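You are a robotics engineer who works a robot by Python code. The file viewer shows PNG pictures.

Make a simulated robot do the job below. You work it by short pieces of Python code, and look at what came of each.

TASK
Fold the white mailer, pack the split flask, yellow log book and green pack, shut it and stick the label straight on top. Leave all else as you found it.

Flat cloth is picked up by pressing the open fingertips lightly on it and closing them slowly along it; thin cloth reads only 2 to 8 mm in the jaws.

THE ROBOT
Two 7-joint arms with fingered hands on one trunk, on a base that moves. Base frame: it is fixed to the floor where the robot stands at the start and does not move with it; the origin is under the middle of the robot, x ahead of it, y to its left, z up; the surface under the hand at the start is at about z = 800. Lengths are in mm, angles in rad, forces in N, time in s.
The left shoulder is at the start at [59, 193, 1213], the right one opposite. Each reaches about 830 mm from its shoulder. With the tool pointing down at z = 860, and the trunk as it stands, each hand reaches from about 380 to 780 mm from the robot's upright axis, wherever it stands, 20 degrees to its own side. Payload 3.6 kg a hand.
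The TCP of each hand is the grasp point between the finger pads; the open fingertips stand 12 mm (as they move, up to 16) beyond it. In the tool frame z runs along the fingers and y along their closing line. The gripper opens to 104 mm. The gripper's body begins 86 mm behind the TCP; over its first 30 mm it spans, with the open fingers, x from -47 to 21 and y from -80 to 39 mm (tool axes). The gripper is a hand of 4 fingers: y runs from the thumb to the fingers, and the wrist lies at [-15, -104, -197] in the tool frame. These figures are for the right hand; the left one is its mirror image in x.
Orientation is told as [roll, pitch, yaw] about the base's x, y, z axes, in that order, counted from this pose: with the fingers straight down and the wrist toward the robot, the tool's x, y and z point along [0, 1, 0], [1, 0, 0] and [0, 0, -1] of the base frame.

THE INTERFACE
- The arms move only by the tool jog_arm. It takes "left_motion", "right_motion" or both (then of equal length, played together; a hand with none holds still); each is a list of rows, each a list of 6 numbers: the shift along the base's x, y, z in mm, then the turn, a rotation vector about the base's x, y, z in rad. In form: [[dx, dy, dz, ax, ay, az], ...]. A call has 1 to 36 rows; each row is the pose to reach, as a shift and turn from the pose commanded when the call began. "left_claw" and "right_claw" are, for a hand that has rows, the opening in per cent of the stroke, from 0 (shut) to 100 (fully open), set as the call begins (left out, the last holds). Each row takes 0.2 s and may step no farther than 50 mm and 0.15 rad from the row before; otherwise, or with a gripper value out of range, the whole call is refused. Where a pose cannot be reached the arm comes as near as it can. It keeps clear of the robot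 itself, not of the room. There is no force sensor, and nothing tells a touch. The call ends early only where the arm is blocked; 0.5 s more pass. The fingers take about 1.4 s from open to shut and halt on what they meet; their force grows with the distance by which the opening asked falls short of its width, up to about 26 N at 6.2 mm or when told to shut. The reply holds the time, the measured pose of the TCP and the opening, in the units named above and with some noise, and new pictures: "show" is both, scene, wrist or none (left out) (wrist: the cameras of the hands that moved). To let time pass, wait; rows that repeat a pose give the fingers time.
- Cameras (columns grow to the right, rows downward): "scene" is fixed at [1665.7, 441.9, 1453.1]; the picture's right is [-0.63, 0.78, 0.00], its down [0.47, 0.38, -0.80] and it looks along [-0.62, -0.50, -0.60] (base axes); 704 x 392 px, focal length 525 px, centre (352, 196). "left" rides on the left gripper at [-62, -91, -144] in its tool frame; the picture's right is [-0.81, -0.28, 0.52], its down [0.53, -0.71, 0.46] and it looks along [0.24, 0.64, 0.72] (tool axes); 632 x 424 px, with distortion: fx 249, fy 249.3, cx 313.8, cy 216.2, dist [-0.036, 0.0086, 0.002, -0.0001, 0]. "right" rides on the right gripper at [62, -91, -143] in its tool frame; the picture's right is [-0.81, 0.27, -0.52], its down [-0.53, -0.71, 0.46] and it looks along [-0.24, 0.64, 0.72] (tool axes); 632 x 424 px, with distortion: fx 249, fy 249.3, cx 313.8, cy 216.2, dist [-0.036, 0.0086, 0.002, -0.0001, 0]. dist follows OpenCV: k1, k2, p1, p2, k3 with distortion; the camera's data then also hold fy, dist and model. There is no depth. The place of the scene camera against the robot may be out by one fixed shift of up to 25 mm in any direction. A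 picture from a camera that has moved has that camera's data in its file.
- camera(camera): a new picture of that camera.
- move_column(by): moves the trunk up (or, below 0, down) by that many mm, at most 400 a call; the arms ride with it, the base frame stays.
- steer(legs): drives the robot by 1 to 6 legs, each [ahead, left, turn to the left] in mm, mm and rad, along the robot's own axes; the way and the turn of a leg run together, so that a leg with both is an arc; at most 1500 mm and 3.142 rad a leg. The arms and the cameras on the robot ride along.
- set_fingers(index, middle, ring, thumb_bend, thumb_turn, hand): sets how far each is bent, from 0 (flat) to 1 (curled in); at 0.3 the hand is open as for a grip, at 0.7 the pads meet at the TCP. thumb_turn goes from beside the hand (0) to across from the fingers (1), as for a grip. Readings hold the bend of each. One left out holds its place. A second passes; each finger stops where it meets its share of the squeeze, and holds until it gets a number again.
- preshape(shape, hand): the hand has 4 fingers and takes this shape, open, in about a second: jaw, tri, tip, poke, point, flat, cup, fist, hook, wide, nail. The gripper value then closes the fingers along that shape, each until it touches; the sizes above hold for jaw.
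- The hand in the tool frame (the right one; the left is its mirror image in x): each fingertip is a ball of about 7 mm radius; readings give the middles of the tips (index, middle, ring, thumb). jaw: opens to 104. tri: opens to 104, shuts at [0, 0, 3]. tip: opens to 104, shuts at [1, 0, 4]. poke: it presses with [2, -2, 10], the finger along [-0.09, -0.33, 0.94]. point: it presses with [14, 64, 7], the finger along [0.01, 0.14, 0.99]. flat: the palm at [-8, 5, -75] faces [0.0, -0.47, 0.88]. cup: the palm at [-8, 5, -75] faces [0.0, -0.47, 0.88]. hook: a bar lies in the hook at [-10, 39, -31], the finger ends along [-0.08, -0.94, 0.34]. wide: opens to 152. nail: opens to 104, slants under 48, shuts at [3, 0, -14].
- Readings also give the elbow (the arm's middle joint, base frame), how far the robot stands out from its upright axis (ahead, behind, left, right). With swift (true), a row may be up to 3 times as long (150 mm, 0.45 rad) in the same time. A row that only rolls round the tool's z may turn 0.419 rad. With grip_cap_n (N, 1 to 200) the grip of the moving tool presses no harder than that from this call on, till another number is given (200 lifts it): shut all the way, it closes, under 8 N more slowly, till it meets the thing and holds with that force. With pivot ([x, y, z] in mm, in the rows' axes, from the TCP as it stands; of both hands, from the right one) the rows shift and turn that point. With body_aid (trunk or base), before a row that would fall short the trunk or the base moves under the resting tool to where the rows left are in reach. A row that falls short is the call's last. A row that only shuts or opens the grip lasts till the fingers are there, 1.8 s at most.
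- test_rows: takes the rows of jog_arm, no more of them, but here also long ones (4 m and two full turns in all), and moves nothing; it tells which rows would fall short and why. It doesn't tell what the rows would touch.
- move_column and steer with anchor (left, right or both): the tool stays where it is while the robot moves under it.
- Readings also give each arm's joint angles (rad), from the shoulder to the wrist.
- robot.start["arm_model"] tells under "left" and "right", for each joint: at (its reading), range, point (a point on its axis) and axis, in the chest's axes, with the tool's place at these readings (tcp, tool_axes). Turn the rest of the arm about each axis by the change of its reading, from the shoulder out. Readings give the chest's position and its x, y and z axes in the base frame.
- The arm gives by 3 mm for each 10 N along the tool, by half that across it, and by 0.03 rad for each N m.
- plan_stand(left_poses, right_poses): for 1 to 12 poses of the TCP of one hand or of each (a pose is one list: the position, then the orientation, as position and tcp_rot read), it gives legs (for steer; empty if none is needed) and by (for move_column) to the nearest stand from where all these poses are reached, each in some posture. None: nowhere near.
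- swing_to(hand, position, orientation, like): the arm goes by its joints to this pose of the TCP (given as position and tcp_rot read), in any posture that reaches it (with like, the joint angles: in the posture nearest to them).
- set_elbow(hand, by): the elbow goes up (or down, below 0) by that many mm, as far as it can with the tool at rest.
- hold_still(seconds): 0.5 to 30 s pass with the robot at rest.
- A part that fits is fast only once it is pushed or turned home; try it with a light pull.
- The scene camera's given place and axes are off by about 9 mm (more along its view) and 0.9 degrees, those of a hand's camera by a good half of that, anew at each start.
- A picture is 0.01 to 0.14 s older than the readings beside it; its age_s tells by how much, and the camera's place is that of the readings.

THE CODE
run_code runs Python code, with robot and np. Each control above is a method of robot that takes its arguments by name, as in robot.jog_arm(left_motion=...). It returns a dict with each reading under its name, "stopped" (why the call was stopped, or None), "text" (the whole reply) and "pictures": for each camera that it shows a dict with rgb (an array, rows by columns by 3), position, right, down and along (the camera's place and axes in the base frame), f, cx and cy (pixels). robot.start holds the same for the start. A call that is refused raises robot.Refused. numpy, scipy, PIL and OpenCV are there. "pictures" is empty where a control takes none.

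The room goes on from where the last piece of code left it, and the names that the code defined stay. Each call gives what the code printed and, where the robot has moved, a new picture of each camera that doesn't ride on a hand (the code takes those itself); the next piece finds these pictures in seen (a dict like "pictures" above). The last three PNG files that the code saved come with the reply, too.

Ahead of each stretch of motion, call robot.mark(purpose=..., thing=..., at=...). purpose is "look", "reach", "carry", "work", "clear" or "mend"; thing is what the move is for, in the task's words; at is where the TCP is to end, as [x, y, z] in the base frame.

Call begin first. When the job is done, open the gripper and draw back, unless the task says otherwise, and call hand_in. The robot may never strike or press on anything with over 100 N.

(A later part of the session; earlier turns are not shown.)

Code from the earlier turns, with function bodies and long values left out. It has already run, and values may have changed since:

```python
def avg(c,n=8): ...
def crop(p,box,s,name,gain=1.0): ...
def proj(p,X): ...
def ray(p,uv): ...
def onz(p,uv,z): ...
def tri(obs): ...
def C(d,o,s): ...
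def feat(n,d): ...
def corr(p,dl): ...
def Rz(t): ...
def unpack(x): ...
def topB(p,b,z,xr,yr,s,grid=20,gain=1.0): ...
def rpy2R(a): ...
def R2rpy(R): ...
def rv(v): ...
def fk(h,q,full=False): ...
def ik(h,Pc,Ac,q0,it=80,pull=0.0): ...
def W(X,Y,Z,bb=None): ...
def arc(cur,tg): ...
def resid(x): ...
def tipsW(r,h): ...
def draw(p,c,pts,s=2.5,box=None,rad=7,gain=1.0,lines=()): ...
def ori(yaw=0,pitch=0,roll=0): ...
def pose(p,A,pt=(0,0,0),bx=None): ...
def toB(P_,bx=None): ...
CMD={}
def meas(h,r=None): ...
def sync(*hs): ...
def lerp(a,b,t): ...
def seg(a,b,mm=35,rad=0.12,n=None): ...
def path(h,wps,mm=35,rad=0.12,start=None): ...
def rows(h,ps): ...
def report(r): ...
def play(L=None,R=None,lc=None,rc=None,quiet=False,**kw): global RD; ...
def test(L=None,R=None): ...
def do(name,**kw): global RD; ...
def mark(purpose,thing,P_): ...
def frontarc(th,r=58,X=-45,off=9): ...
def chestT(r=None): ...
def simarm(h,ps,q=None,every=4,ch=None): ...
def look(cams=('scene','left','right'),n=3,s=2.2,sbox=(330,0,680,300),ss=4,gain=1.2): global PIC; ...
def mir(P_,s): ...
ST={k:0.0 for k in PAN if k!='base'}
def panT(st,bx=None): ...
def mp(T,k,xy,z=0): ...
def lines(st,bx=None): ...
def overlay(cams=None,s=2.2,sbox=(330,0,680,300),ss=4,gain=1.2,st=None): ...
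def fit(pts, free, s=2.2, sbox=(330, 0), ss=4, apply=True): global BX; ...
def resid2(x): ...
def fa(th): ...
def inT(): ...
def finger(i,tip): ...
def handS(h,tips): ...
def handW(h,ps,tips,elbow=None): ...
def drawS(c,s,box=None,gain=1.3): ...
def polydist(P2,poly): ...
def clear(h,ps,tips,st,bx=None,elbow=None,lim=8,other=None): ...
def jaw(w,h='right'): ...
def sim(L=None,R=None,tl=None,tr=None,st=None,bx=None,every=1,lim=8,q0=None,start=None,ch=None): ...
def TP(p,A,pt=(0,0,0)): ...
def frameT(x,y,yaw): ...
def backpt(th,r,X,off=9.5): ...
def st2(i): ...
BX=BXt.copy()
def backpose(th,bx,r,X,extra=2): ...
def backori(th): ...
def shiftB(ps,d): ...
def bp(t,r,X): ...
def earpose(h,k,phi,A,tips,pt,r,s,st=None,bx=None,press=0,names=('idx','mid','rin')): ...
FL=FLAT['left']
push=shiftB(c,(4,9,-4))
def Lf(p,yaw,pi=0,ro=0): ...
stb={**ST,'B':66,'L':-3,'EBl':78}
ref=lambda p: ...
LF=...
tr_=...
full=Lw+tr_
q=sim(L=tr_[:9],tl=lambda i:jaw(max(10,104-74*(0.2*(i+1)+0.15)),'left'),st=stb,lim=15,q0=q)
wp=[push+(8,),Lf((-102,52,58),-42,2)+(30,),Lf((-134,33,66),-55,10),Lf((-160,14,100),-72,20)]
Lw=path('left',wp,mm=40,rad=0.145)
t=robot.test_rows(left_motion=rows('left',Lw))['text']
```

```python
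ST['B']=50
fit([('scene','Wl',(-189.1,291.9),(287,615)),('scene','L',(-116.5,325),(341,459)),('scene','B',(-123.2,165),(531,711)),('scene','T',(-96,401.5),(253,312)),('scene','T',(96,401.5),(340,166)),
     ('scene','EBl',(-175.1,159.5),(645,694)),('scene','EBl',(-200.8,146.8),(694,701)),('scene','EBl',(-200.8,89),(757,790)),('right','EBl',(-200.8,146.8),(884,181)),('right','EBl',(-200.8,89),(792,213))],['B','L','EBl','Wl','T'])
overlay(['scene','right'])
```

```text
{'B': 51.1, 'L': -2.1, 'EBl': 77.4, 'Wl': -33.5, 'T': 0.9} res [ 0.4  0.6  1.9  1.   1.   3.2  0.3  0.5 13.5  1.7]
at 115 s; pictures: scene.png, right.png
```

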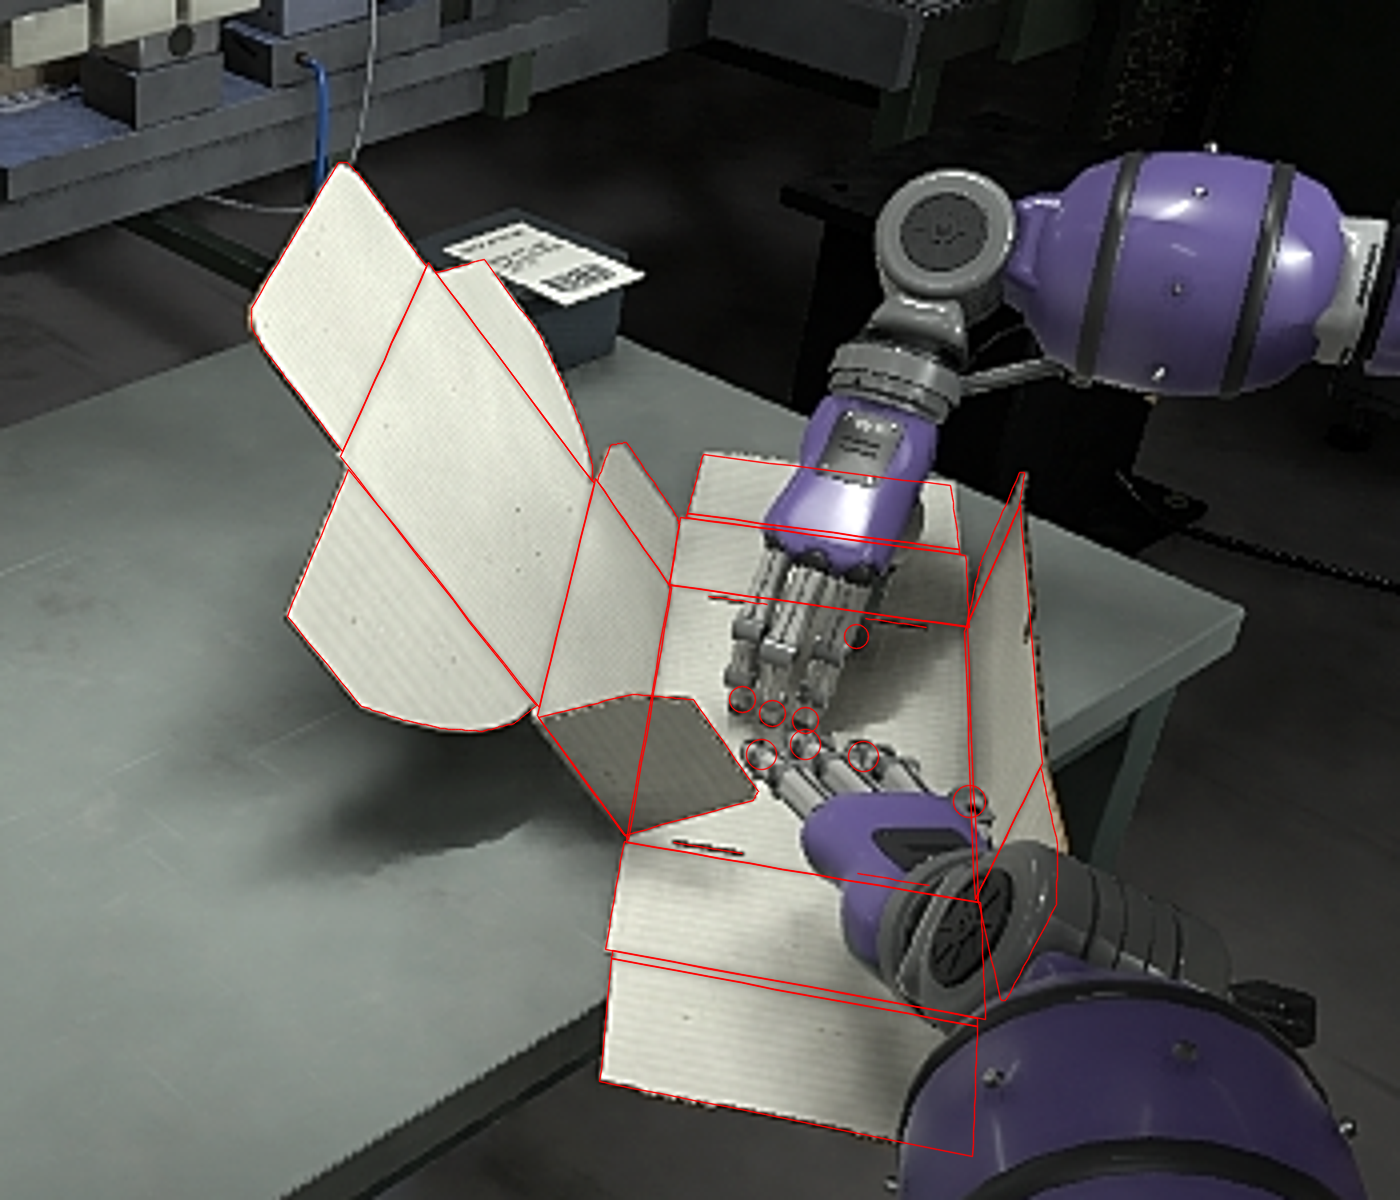

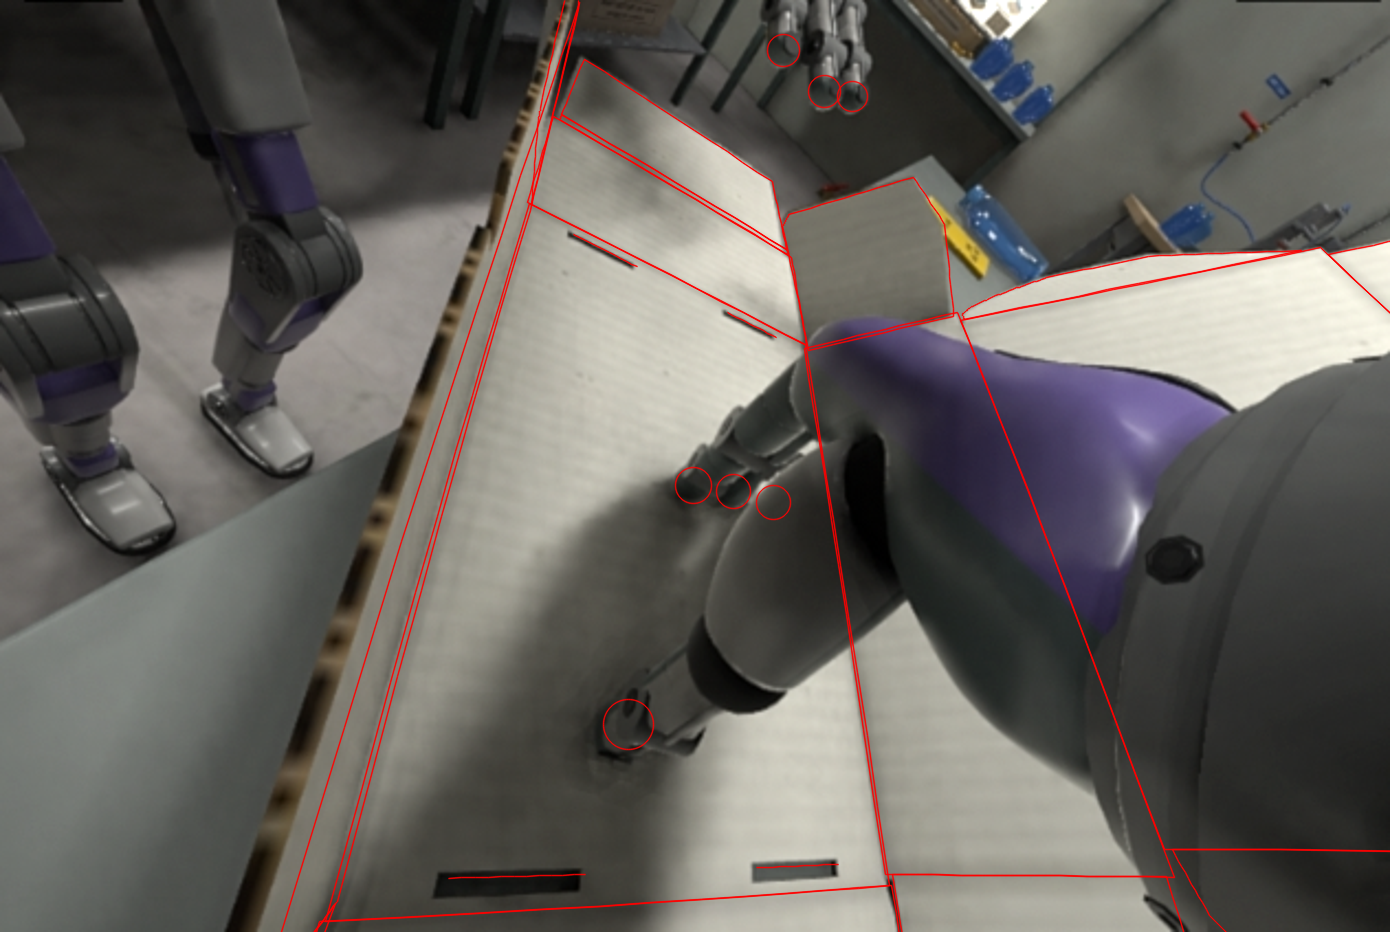

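```python
stb=dict(ST)
t57=jaw(59,'left')
PF=[-7,10,30,50,70,90,110,125,138]
YF=np.interp(PF,[-7,30,90,138],[-52,-46,-28,-10]); PIF=np.interp(PF,[-7,50,110,138],[24,20,10,4])
FW=np.interp(PF,[-7,50,90,138],[88,88,84,80])
ref=lambda p: t57[1]+(t57[0]-t57[1])*np.clip((p-10)/50,0,1)
LF=[earpose('left','EFl',p,ori(y,pi_,0),t57,ref(p),r,44,{**stb,'F':f}) for p,y,pi_,r,f in zip(PF,YF,PIF,np.interp(PF,[-7,30,70,138],[50,54,54,52]),FW)]
for p,ps in zip(PF,LF): print(p,toB(ps[0]).round(0),toB(t57@ps[1].T+ps[0]).round(0).tolist())
tr_=path('left',[pose((-268,-70,42),ori(-70,28))+(26,),pose((-266,-122,38),ori(-65,32))+(30,),pose((-236,-156,36),ori(-58,30)),shiftB(LF[0],(-4,-10,0))]+LF[1:],mm=42,rad=0.145)
print(len(tr_)); test(L=tr_)
q=sim(L=tr_[:9],tl=lambda i:jaw(max(59,104-74*(0.2*(i+1)+0.15)),'left'),st=stb,lim=15)
q=sim(L=LF,tl=t57,st=lambda i:{**stb,'EFl':PF[i],'F':FW[i]},lim=12,q0=q)
```

```text
-7 [-191. -144.   35.] [[-159.0, -127.0, 44.0], [-170.0, -114.0, 44.0], [-180.0, -102.0, 48.0], [-217.0, -164.0, 15.0]]
10 [-198. -128.   37.] [[-167.0, -109.0, 45.0], [-178.0, -96.0, 45.0], [-189.0, -84.0, 49.0], [-223.0, -149.0, 17.0]]
30 [-203. -101.   38.] [[-172.0, -80.0, 46.0], [-184.0, -68.0, 46.0], [-196.0, -57.0, 50.0], [-226.0, -124.0, 20.0]]
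50 [-193.  -77.   40.] [[-165.0, -53.0, 46.0], [-178.0, -42.0, 46.0], [-191.0, -32.0, 50.0], [-215.0, -102.0, 22.0]]
70 [-178.  -65.   44.] [[-152.0, -38.0, 48.0], [-166.0, -29.0, 48.0], [-180.0, -20.0, 53.0], [-197.0, -94.0, 28.0]]
90 [-157.  -63.   48.] [[-134.0, -33.0, 51.0], [-149.0, -25.0, 51.0], [-164.0, -18.0, 55.0], [-174.0, -94.0, 34.0]]
110 [-133.  -68.   52.] [[-114.0, -35.0, 52.0], [-130.0, -29.0, 52.0], [-145.0, -24.0, 56.0], [-145.0, -102.0, 40.0]]
125 [-115.  -76.   54.] [[-100.0, -42.0, 52.0], [-116.0, -37.0, 52.0], [-132.0, -33.0, 56.0], [-125.0, -111.0, 44.0]]
138 [-102.  -85.   56.] [[-90.0, -49.0, 52.0], [-107.0, -46.0, 52.0], [-122.0, -43.0, 56.0], [-109.0, -121.0, 48.0]]
16
test: every row is in reach
left fingertips at the last pose, as now bent (base frame): [[813.0, 181.0, 886.0], [838.0, 176.0, 881.0], [857.0, 188.0, 885.0], [776.0, 216.0, 905.0]]
0  L q4=2.4 q6=-0.5 {Il: th6:7i}
1  L q4=2.4 q6=-0.3 {Il: th6:6i}
2  L q4=2.4 q6=-0.3 {}
3  L q4=2.4 q6=-0.2 {}
4  L q4=2.4 q6=-0.3 {}
5  L q4=2.4 q6=-0.3 {}
6  L q4=2.4 q6=-0.4 {EFl: ring4:4o}
7  L q4=2.4 q6=-0.5 {EFl: ring4:4o}
8  L q4=2.4 q6=-0.6 {EFl: mid5:-9i}
0  L q4=2.4 q6=-0.6 {EFl: ring4:-0o}
1  L q4=2.4 q6=-0.6 {EFl: ring4:-0o}
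2  L q4=2.4 q6=-0.7 {EFl: ring4:-0o}
3  L q4=2.4 q6=-0.8 {EFl: mid4:-0o}
4  L q4=2.4 q6=-0.9 {EFl: idx4:-0o}
5  L q4=2.3 q6=-1.0 {EFl: idx3:-0o}
6  L q4=2.2 q6=-1.2 {EFl: idx3:-0o}
7  L q4=2.1 q6=-1.4 {EFl: idx6:-0o}
8  L q4=2.0 q6=-1.6 {EFl: idx6:-0o}
at 115 s; pictures: scene
```

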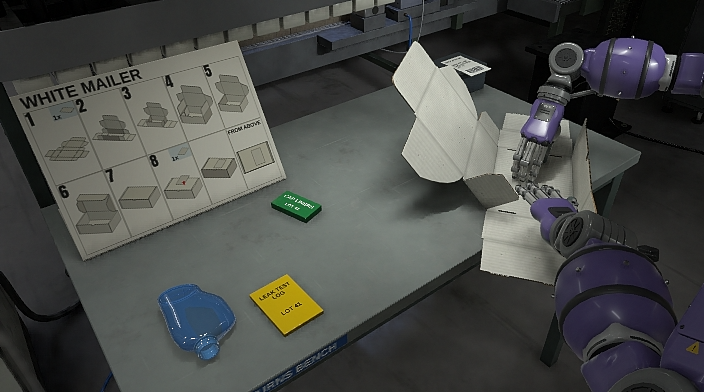

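```python
tr_=path('left',[pose((-268,-70,44),ori(-70,28))+(26,),pose((-268,-124,39),ori(-65,32))+(30,),pose((-238,-161,36),ori(-58,30)),shiftB(LF[0],(-4,-13,0))]+LF[1:],mm=42,rad=0.145)
mark('work','white mailer (left front ear)',tr_[-1])
RD=robot.preshape(shape='jaw',hand='left')
play(L=tr_,lc=57)
ST['EFl']=138; ST['F']=80
look(); overlay()
```

```text
left tcp [-105.8  -84.8   53.9] err [-3.4 -0.2 -1.7] [-4. -0.  7.] w 59.9 bend [0.47, 0.45, 0.47, 0.48, 1.0] elbow [-396. -170.  112.]
   tips [[-93.8, -48.9, 52.1], [-108.7, -44.0, 52.0], [-126.8, -44.0, 55.4], [-111.5, -121.7, 48.1]] q [ 0.61 -0.02 -0.98  2.03 -0.61 -1.97  1.14]
right tcp [41.9 -5.4 14.9] err [1.9 2.6 4.9] [12. 10. -7.] w 88.8 bend [0.35, 0.37, 0.35, 0.36, 0.98] elbow [  72. -302.  248.]
   tips [[-9.7, 5.6, 12.0], [-0.6, 21.3, 13.1], [0.4, 37.2, 15.1], [90.0, -21.5, 11.5]] q [ 1.34  0.42 -0.96  1.03  1.57 -1.42 -1.51]
t 121.3 stopped None chest [-320. -344.  422.] {"left joints allow a turn about the tool's z of": [5.236, -0.349]}
at 121 s; pictures: scene, scene.png, left.png, right.png
```

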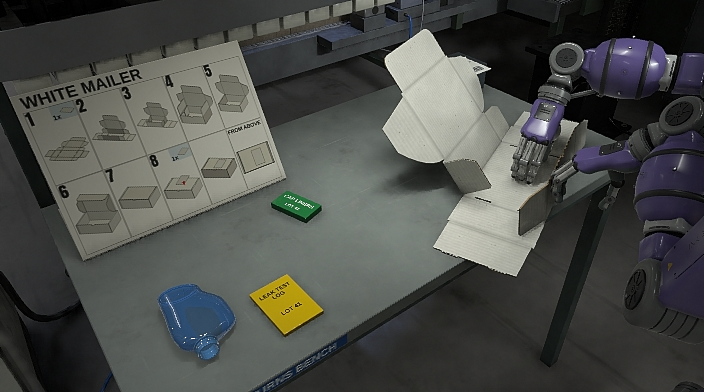

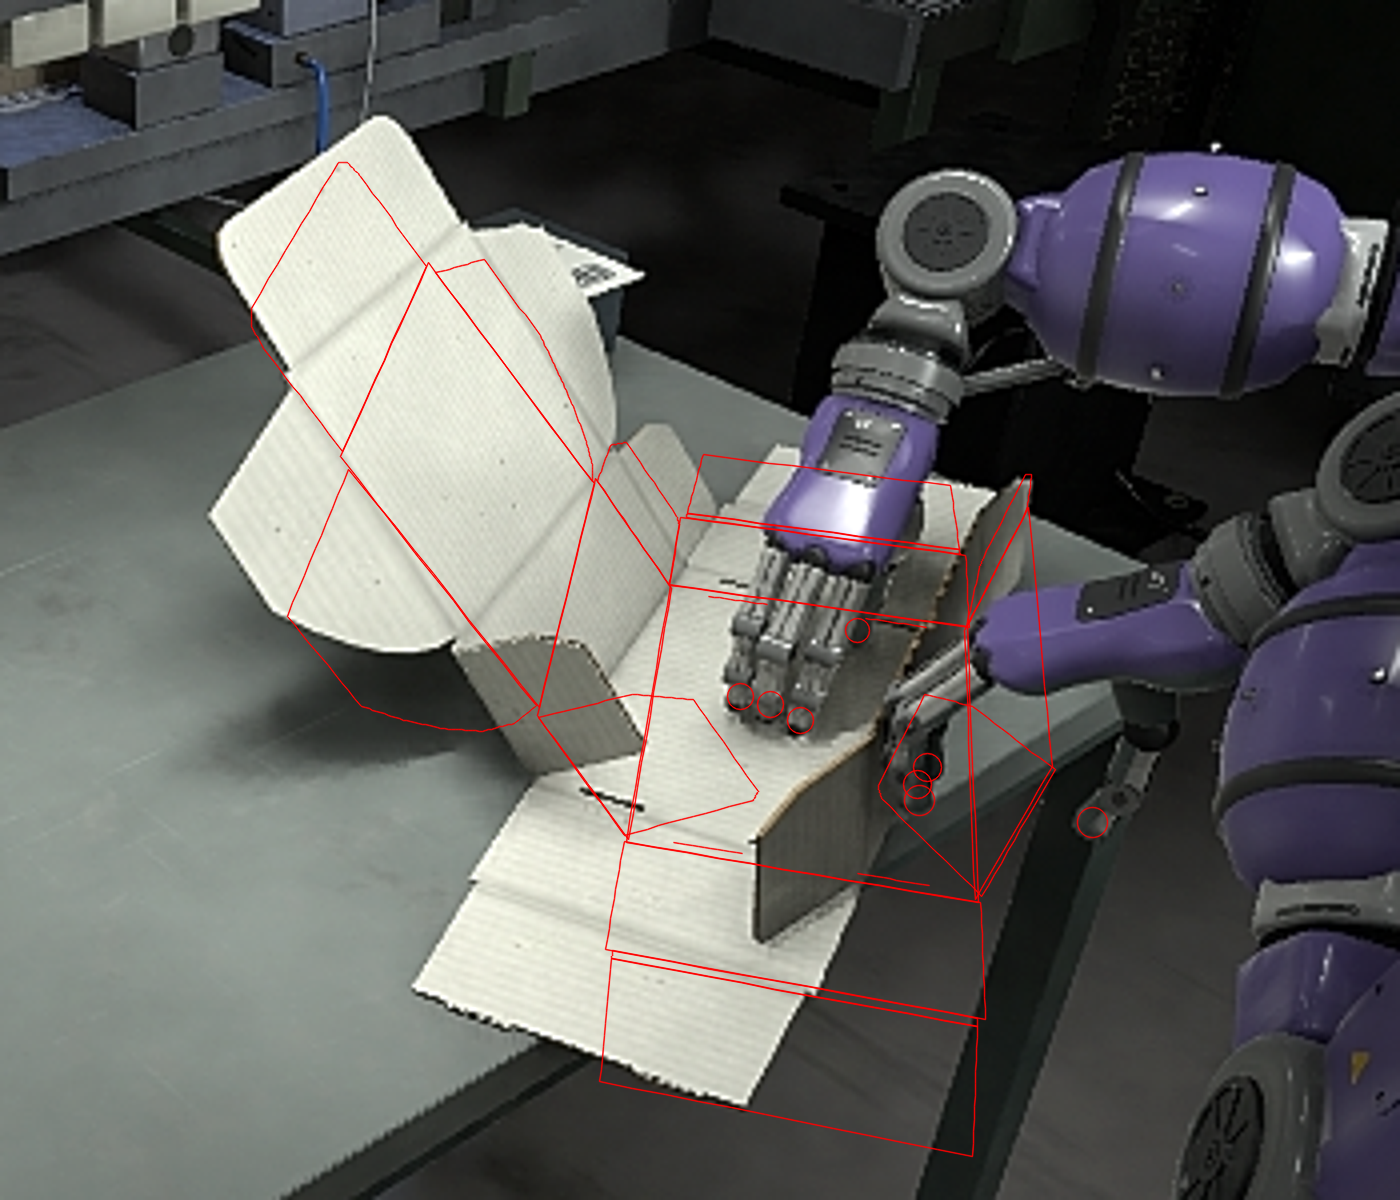

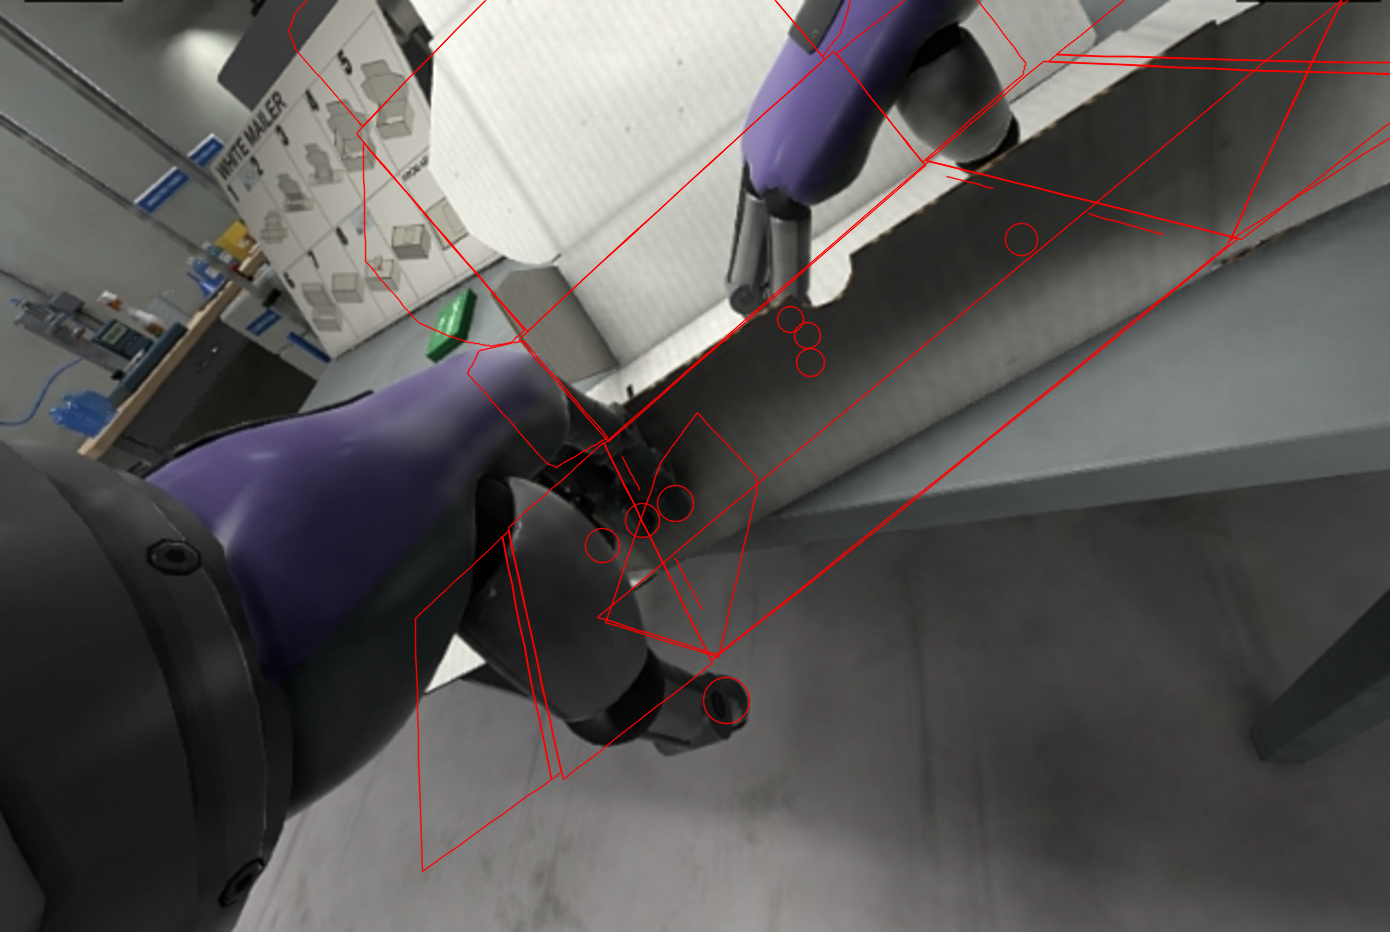

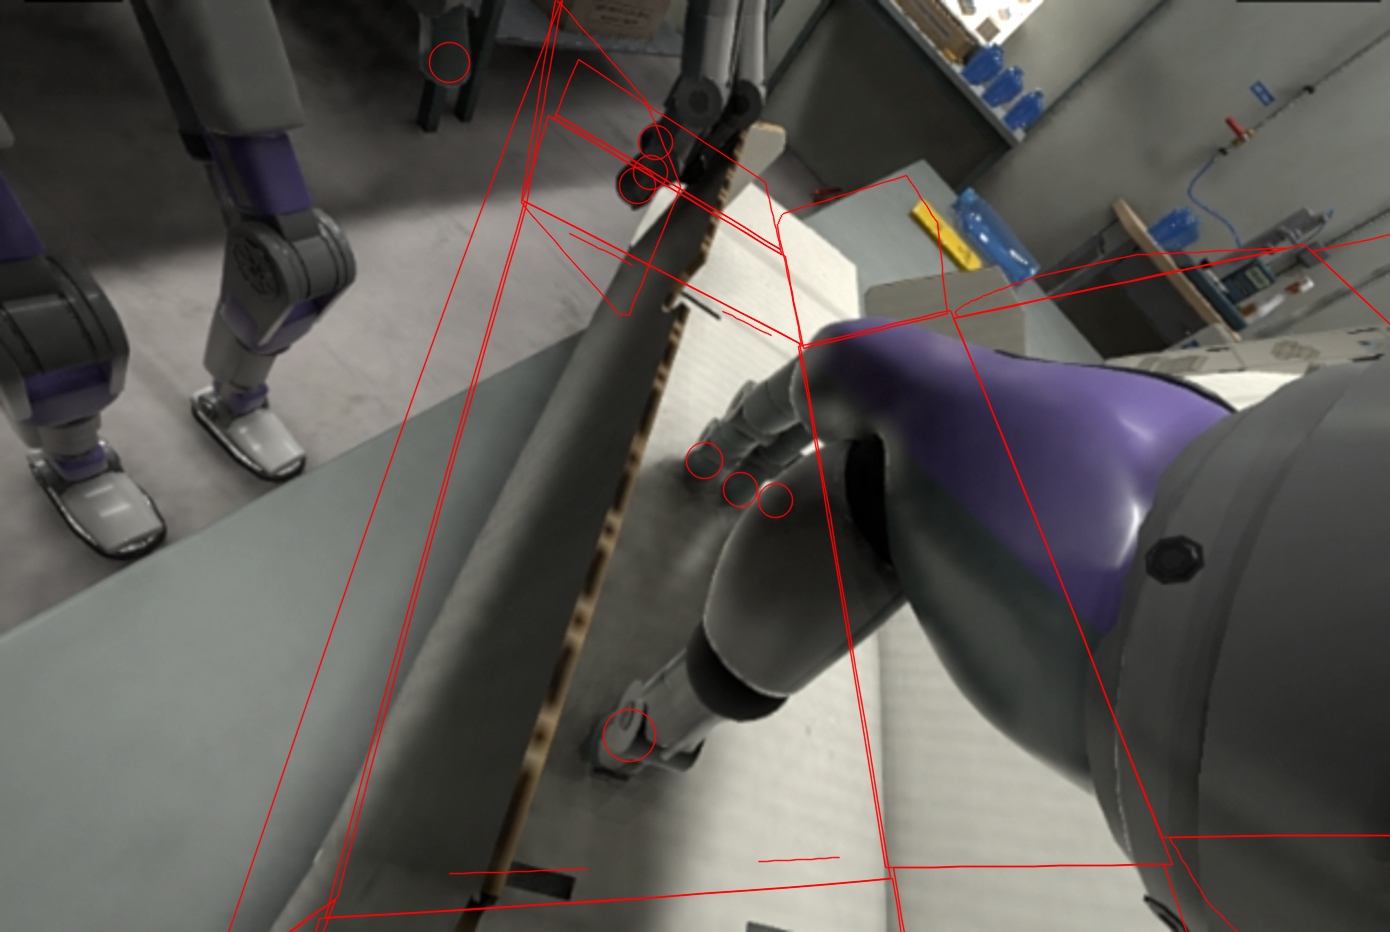

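```python
BXold=BX.copy()
ST['EFl']=25; ST['F']=98
fit([('scene','Il',(-297.5,75.8),(413,989)),('scene','Il',(-297.5,-75.8),(748,1104)),('scene','Ol',(-210,83),(470,882)),('scene','Ol',(-210,-83),(814,995)),('scene','Ir',(297.5,75.8),(779,446)),('scene','Ir',(297.5,-75.8),(993,490)),
     ('scene','Wl',(-189.1,291.9),(209,516)),('scene','L',(-116.5,325),(286,374)),('scene','B',(-123.2,165),(455,645)),('scene','EBl',(-200.8,89),(644,745)),
     ('scene','EFl',(-200.8,-146.8),(755,840)),('scene','EFl',(-196,-85),(762,940)),('right','EFl',(-200.8,-146.8),(783,128)),('left','F',(123.2,-164.8),(1215,22)),('left','F',(-123.2,-164.8),(622,404)),('right','F',(123.2,-164.8),(487,897))],['x','y','yaw','B','EBl','F','EFl'])
inT(); report(RD); overlay()
```

```text
{'x': 13.8, 'y': 24.5, 'yaw': -12.8, 'B': 52.1, 'EBl': 77.6, 'F': 96.1, 'EFl': 22.5} res [ 1.   1.4  2.   2.   1.2  7.1  0.6  0.9  0.9  0.6  1.9  0.9  9.6  4.8 43.5  0.7]
box in table frame [48.8 -4.1  0. ] 22.8
left tcp [ -92.4 -133.1   53.9] err [-3.3 -0.9 -1.7] [-4. -1.  7.] w 59.9 bend [0.47, 0.45, 0.47, 0.48, 1.0] elbow [-356. -281.  112.]
   tips [[-88.7, -95.4, 52.1], [-104.3, -94.0, 52.0], [-121.9, -98.0, 55.4], [-89.7, -170.4, 48.1]] q [ 0.61 -0.02 -0.98  2.03 -0.61 -1.97  1.14]
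right tcp [ 34.1 -22.9  14.9] err [1.3 3.  4.9] [ 9. 12. -7.] w 88.8 bend [0.35, 0.37, 0.35, 0.36, 0.98] elbow [ 129. -305.  248.]
   tips [[-18.7, -23.6, 12.0], [-13.3, -6.3, 13.1], [-15.9, 9.4, 15.1], [84.5, -27.9, 11.5]] q [ 1.34  0.42 -0.96  1.03  1.57 -1.42 -1.51]
t 121.3 stopped None chest [-244. -433.  423.] {"left joints allow a turn about the tool's z of": [5.236, -0.349]}
at 121 s; pictures: scene.png, left.png, right.png
```

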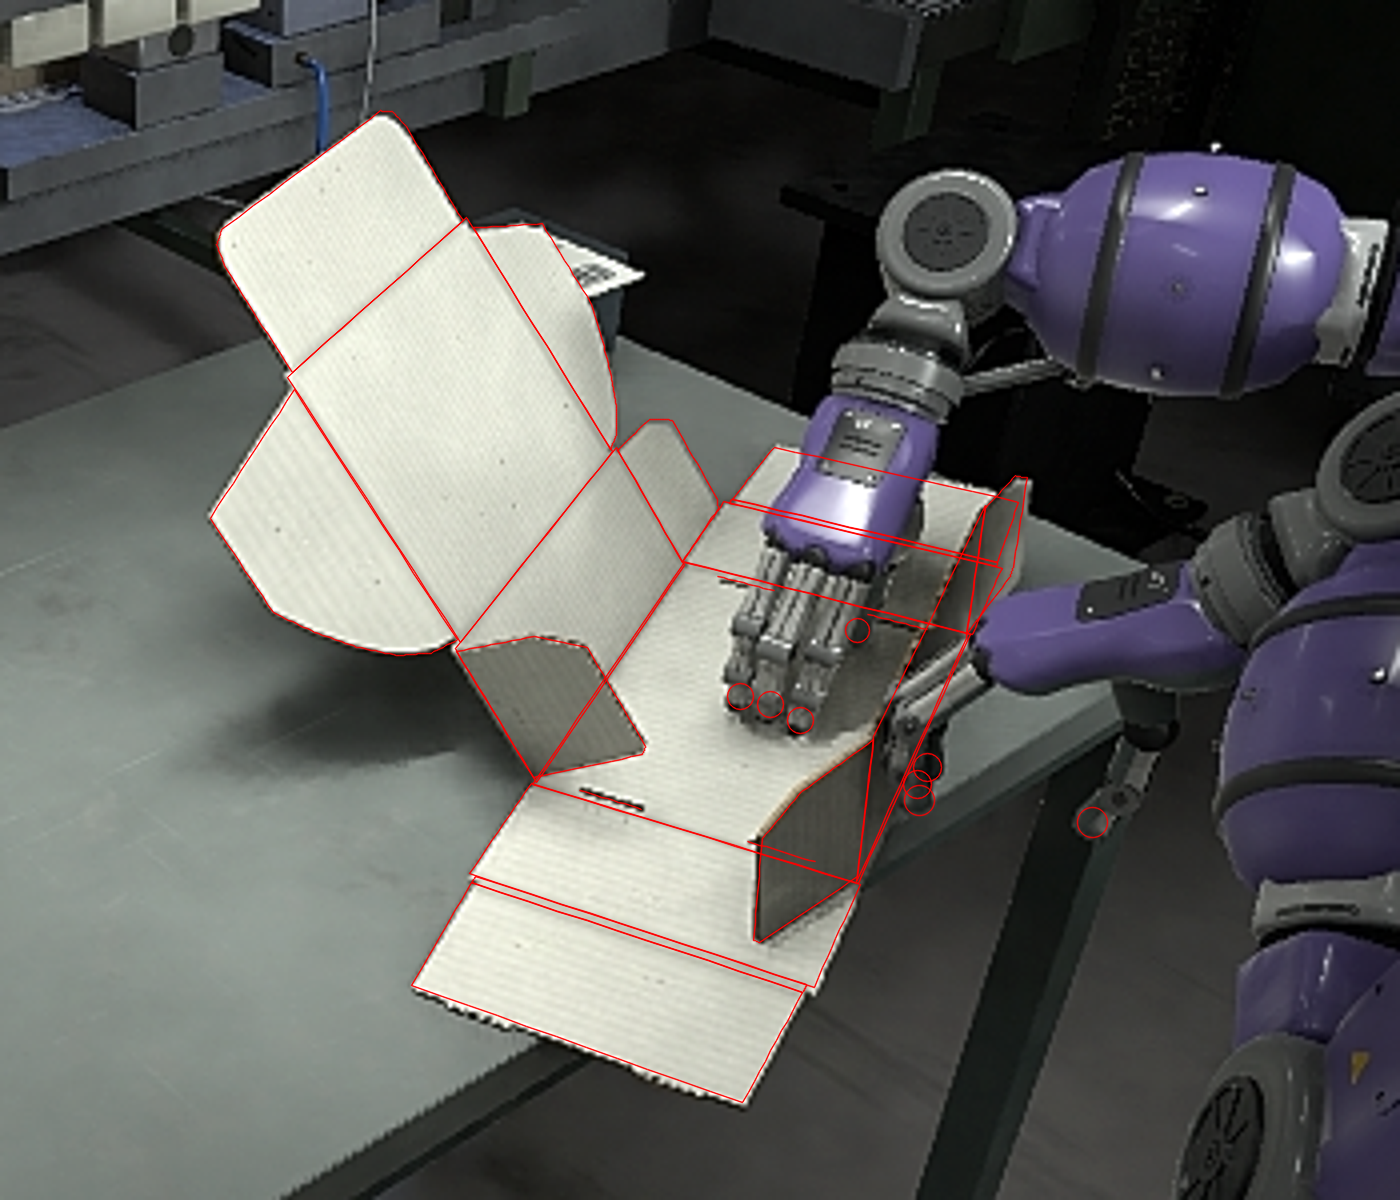

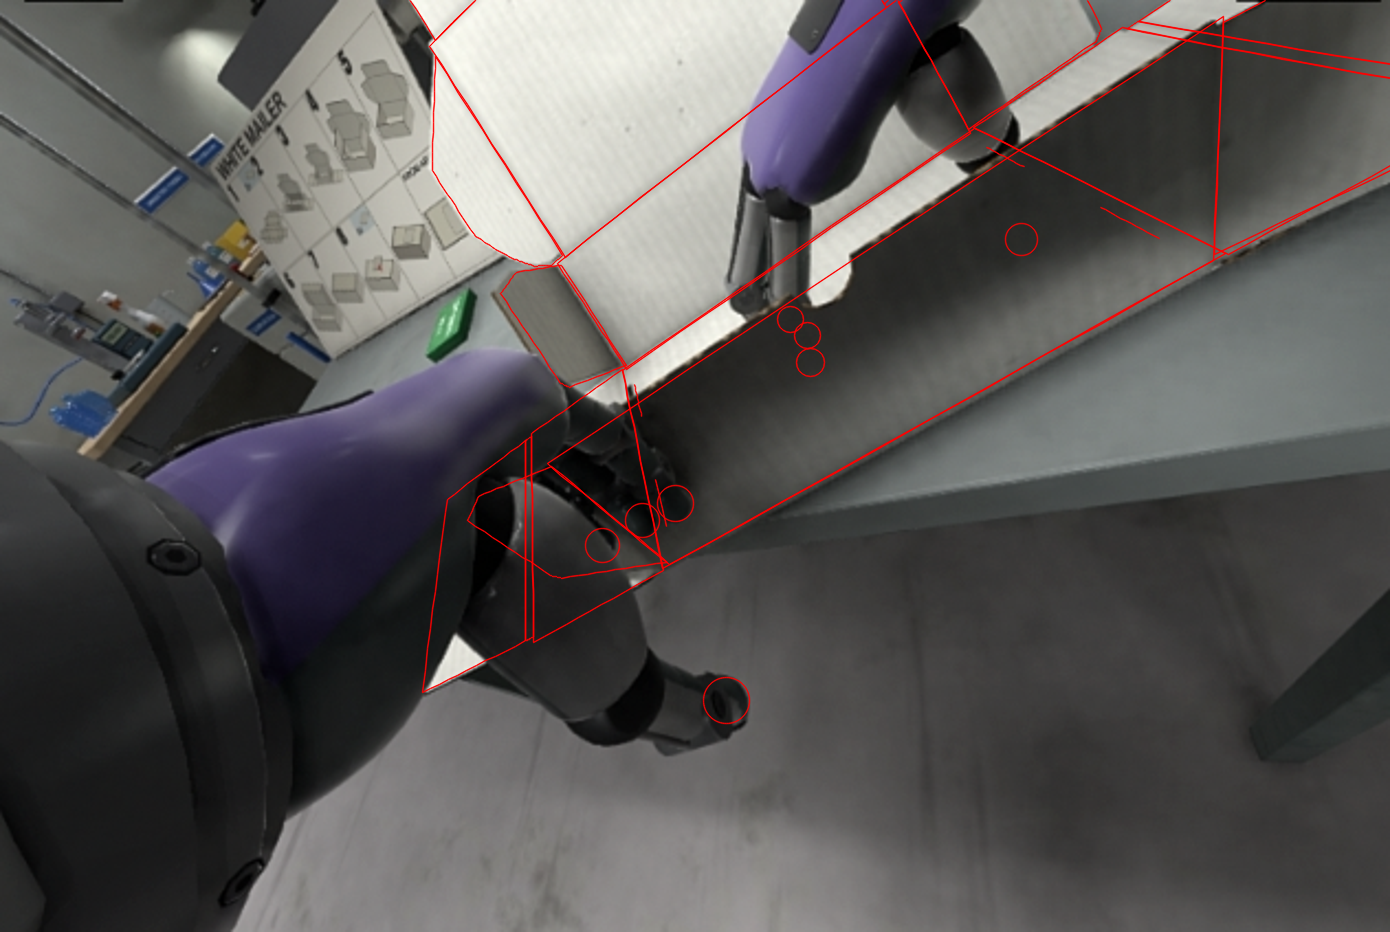

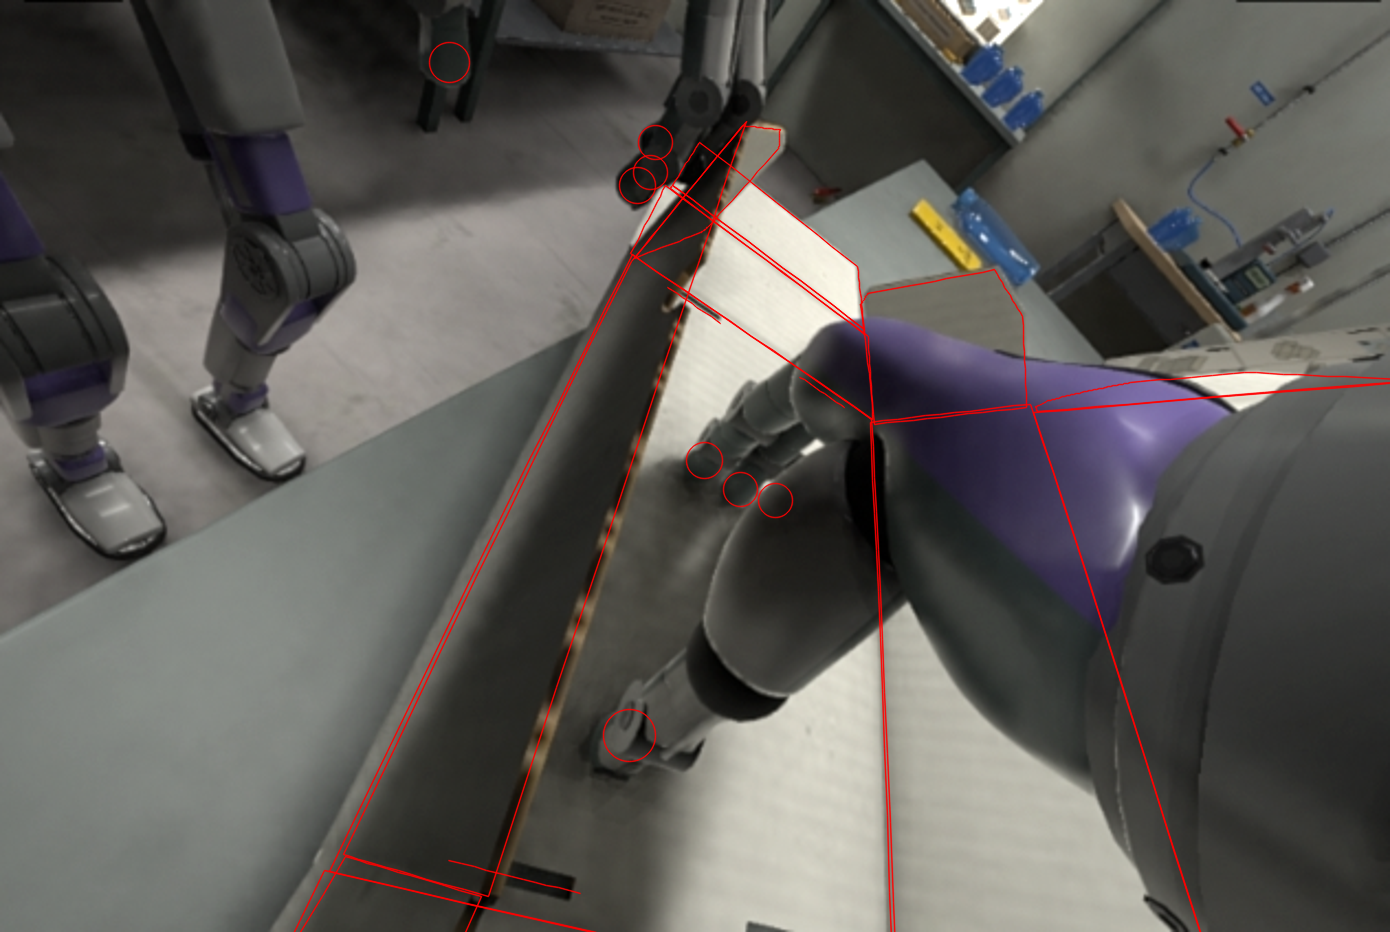

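```python
stb={**ST,'F':83}
PF=[14,30,48,66,84,102,120,138]
YF=np.interp(PF,[14,66,102,138],[-6,-8,-6,-2]); PIF=np.interp(PF,[14,48,84,120,138],[32,30,18,7,4]); ROF=np.interp(PF,[14,48,84,120,138],[-3,-10,-14,-8,-3])
FW=np.interp(PF,[14,66,100,138],[84,86,83,79]); SF=np.interp(PF,[14,84,138],[27,27,38]); RF=np.interp(PF,[14,84,138],[60,60,53])
LF=[earpose('left','EFl',p,ori(y,pi_,ro),t57,t57[0],r,s,{**stb,'F':f}) for p,y,pi_,ro,r,s,f in zip(PF,YF,PIF,ROF,RF,SF,FW)]
for p,ps in zip(PF,LF): print(p,toB(ps[0]).round(0),toB(t57@ps[1].T+ps[0]).round(0).tolist())
tr_=path('left',[pose((-125,-146,44),ori(0,14,0)),pose((-165,-143,24),ori(-4,26,-2)),shiftB(LF[0],(0,-9,0))]+LF[1:],mm=42,rad=0.145)
print(len(tr_)); test(L=tr_)
q=sim(L=tr_[:6],tl=t57,st=stb,lim=15)
q=sim(L=LF,tl=t57,st=lambda i:{**stb,'EFl':PF[i],'F':FW[i]},lim=14,q0=q)
```

```text
14 [-194. -114.   14.] [[-184.0, -81.0, 29.0], [-201.0, -79.0, 28.0], [-217.0, -78.0, 31.0], [-197.0, -143.0, -10.0]]
30 [-190.  -95.   16.] [[-179.0, -61.0, 30.0], [-196.0, -58.0, 29.0], [-212.0, -57.0, 31.0], [-192.0, -124.0, -8.0]]
48 [-181.  -78.   18.] [[-169.0, -45.0, 31.0], [-186.0, -42.0, 29.0], [-202.0, -39.0, 30.0], [-184.0, -108.0, -6.0]]
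66 [-167.  -66.   22.] [[-155.0, -32.0, 32.0], [-171.0, -29.0, 29.0], [-187.0, -26.0, 30.0], [-170.0, -98.0, 1.0]]
84 [-149.  -61.   27.] [[-138.0, -26.0, 34.0], [-154.0, -23.0, 30.0], [-170.0, -20.0, 30.0], [-152.0, -95.0, 11.0]]
102 [-130.  -64.   36.] [[-119.0, -28.0, 39.0], [-136.0, -26.0, 36.0], [-152.0, -23.0, 37.0], [-133.0, -99.0, 23.0]]
120 [-112.  -72.   44.] [[-103.0, -36.0, 43.0], [-119.0, -35.0, 41.0], [-136.0, -33.0, 43.0], [-114.0, -109.0, 35.0]]
138 [-97. -85.  50.] [[-89.0, -49.0, 46.0], [-106.0, -48.0, 46.0], [-122.0, -47.0, 49.0], [-98.0, -122.0, 42.0]]
12
test: every row is in reach
left fingertips at the last pose, as now bent (base frame): [[819.0, 193.0, 848.0], [835.0, 193.0, 847.0], [852.0, 197.0, 850.0], [816.0, 268.0, 843.0]]
0  L q4=2.1 q6=-1.9 {F: mid3:-8o, EFl: mid3:-5i}
1  L q4=2.1 q6=-1.9 {F: mid2:6o, EFl: mid3:5o}
2  L q4=2.1 q6=-1.8 {F: idx4:14o, EFl: idx4:13o}
3  L q4=2.1 q6=-1.7 {}
4  L q4=2.1 q6=-1.6 {}
5  L q4=2.2 q6=-1.5 {EFl: idx4:-9i}
0  L q4=2.1 q6=-1.6 {EFl: mid4:-0o}
1  L q4=2.2 q6=-1.5 {EFl: idx6:-0o}
2  L q4=2.2 q6=-1.4 {EFl: idx6:-0o}
3  L q4=2.2 q6=-1.4 {EFl: idx6:-1o, Ol: th5:6o}
4  L q4=2.2 q6=-1.4 {EFl: idx6:-0o, Ol: th6:5i}
5  L q4=2.2 q6=-1.6 {F: th5:9o, EFl: idx6:-0o}
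6  L q4=2.1 q6=-1.7 {F: th2:12o, EFl: idx6:-0o}
7  L q4=2.0 q6=-1.9 {EFl: idx6:-1o}
at 121 s; pictures: scene
```

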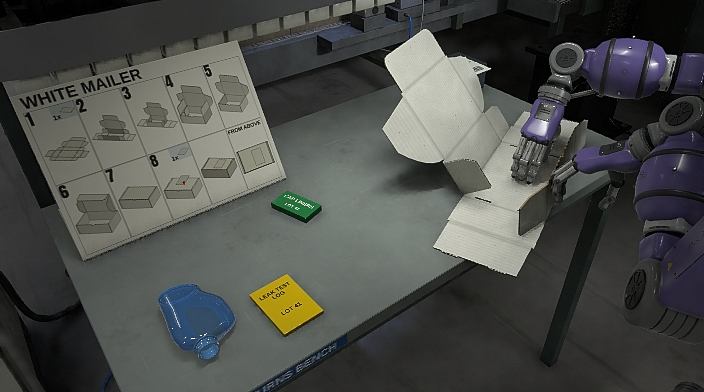

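```python
t68=jaw(70.5,'left')
LF=[earpose('left','EFl',p,ori(y,pi_,ro),t68,t68[0],r,s,{**stb,'F':f}) for p,y,pi_,ro,r,s,f in zip(PF,YF,PIF-np.interp(PF,[14,84,138],[2,2,0]),ROF,RF,SF,FW)]
tr_=path('left',[pose((-122,-156,44),ori(0,14,0)),pose((-165,-150,24),ori(-4,25,-2)),shiftB(LF[0],(0,-9,0))]+LF[1:5],mm=42,rad=0.145)
q=sim(L=LF,tl=t68,st=lambda i:{**stb,'EFl':PF[i],'F':FW[i]},lim=14)
c=CMD['right']; ax=c[1][:,0]
hold2=(c[0]+np.array([0,0,-4.]),rv(ax*np.radians(1.0))@c[1])
print(toB(jaw(92)@hold2[1].T+hold2[0]).round(1)[:,2],toB(jaw(92)@c[1].T+c[0]).round(1)[:,2])
```

```text
0  L q4=2.2 q6=-1.6 {EFl: mid4:-0o}
1  L q4=2.2 q6=-1.5 {EFl: idx6:-0o}
2  L q4=2.2 q6=-1.4 {EFl: idx6:-0o}
3  L q4=2.2 q6=-1.4 {EFl: idx6:-1o}
4  L q4=2.2 q6=-1.4 {EFl: idx6:-0o}
5  L q4=2.2 q6=-1.6 {EFl: idx6:-0o}
6  L q4=2.1 q6=-1.7 {EFl: idx6:-0o}
7  L q4=2.0 q6=-1.9 {EFl: idx6:-1o}
[0.2 0.2 4.2 3.1] [5.1 5.1 9.1 6.1]
at 121 s; pictures: none, as the robot has not moved
```

```python
mark('mend','white mailer (left front ear)',tr_[-1])
play(L=tr_,R=path('right',[hold2],mm=2.5),lc=68)
ST['EFl']=84; ST['F']=85
look(); overlay()
```

```text
left tcp [-152.1  -68.3   24.4] err [-2.1 -1.5 -2.1] [ 0. -4.  1.] w 69.6 bend [0.43, 0.43, 0.43, 0.43, 0.99] elbow [-520. -232.  138.]
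   tips [[-140.6, -28.2, 33.5], [-157.1, -25.3, 30.5], [-172.3, -22.1, 30.0], [-156.4, -108.6, 9.5]] q [ 0.59  0.55 -1.02  2.2  -0.44 -1.4   1.46]
right tcp [ 33.9 -23.1  13.6] err [1.1 2.8 7.6] [12. 22. -4.] w 90.5 bend [0.35, 0.37, 0.35, 0.33, 0.98] elbow [ 129. -305.  248.]
   tips [[-18.9, -23.9, 10.4], [-13.6, -6.6, 11.5], [-16.2, 9.1, 13.5], [86.1, -27.8, 9.7]] q [ 1.34  0.42 -0.96  1.03  1.57 -1.42 -1.5 ]
t 123.6 stopped None chest [-244. -433.  422.] {"left joints allow a turn about the tool's z of": [2.094, -1.396], "right joints allow a turn about the tool's z of": [4.363, -0.698]}
at 124 s; pictures: scene, scene.png, left.png, right.png
```

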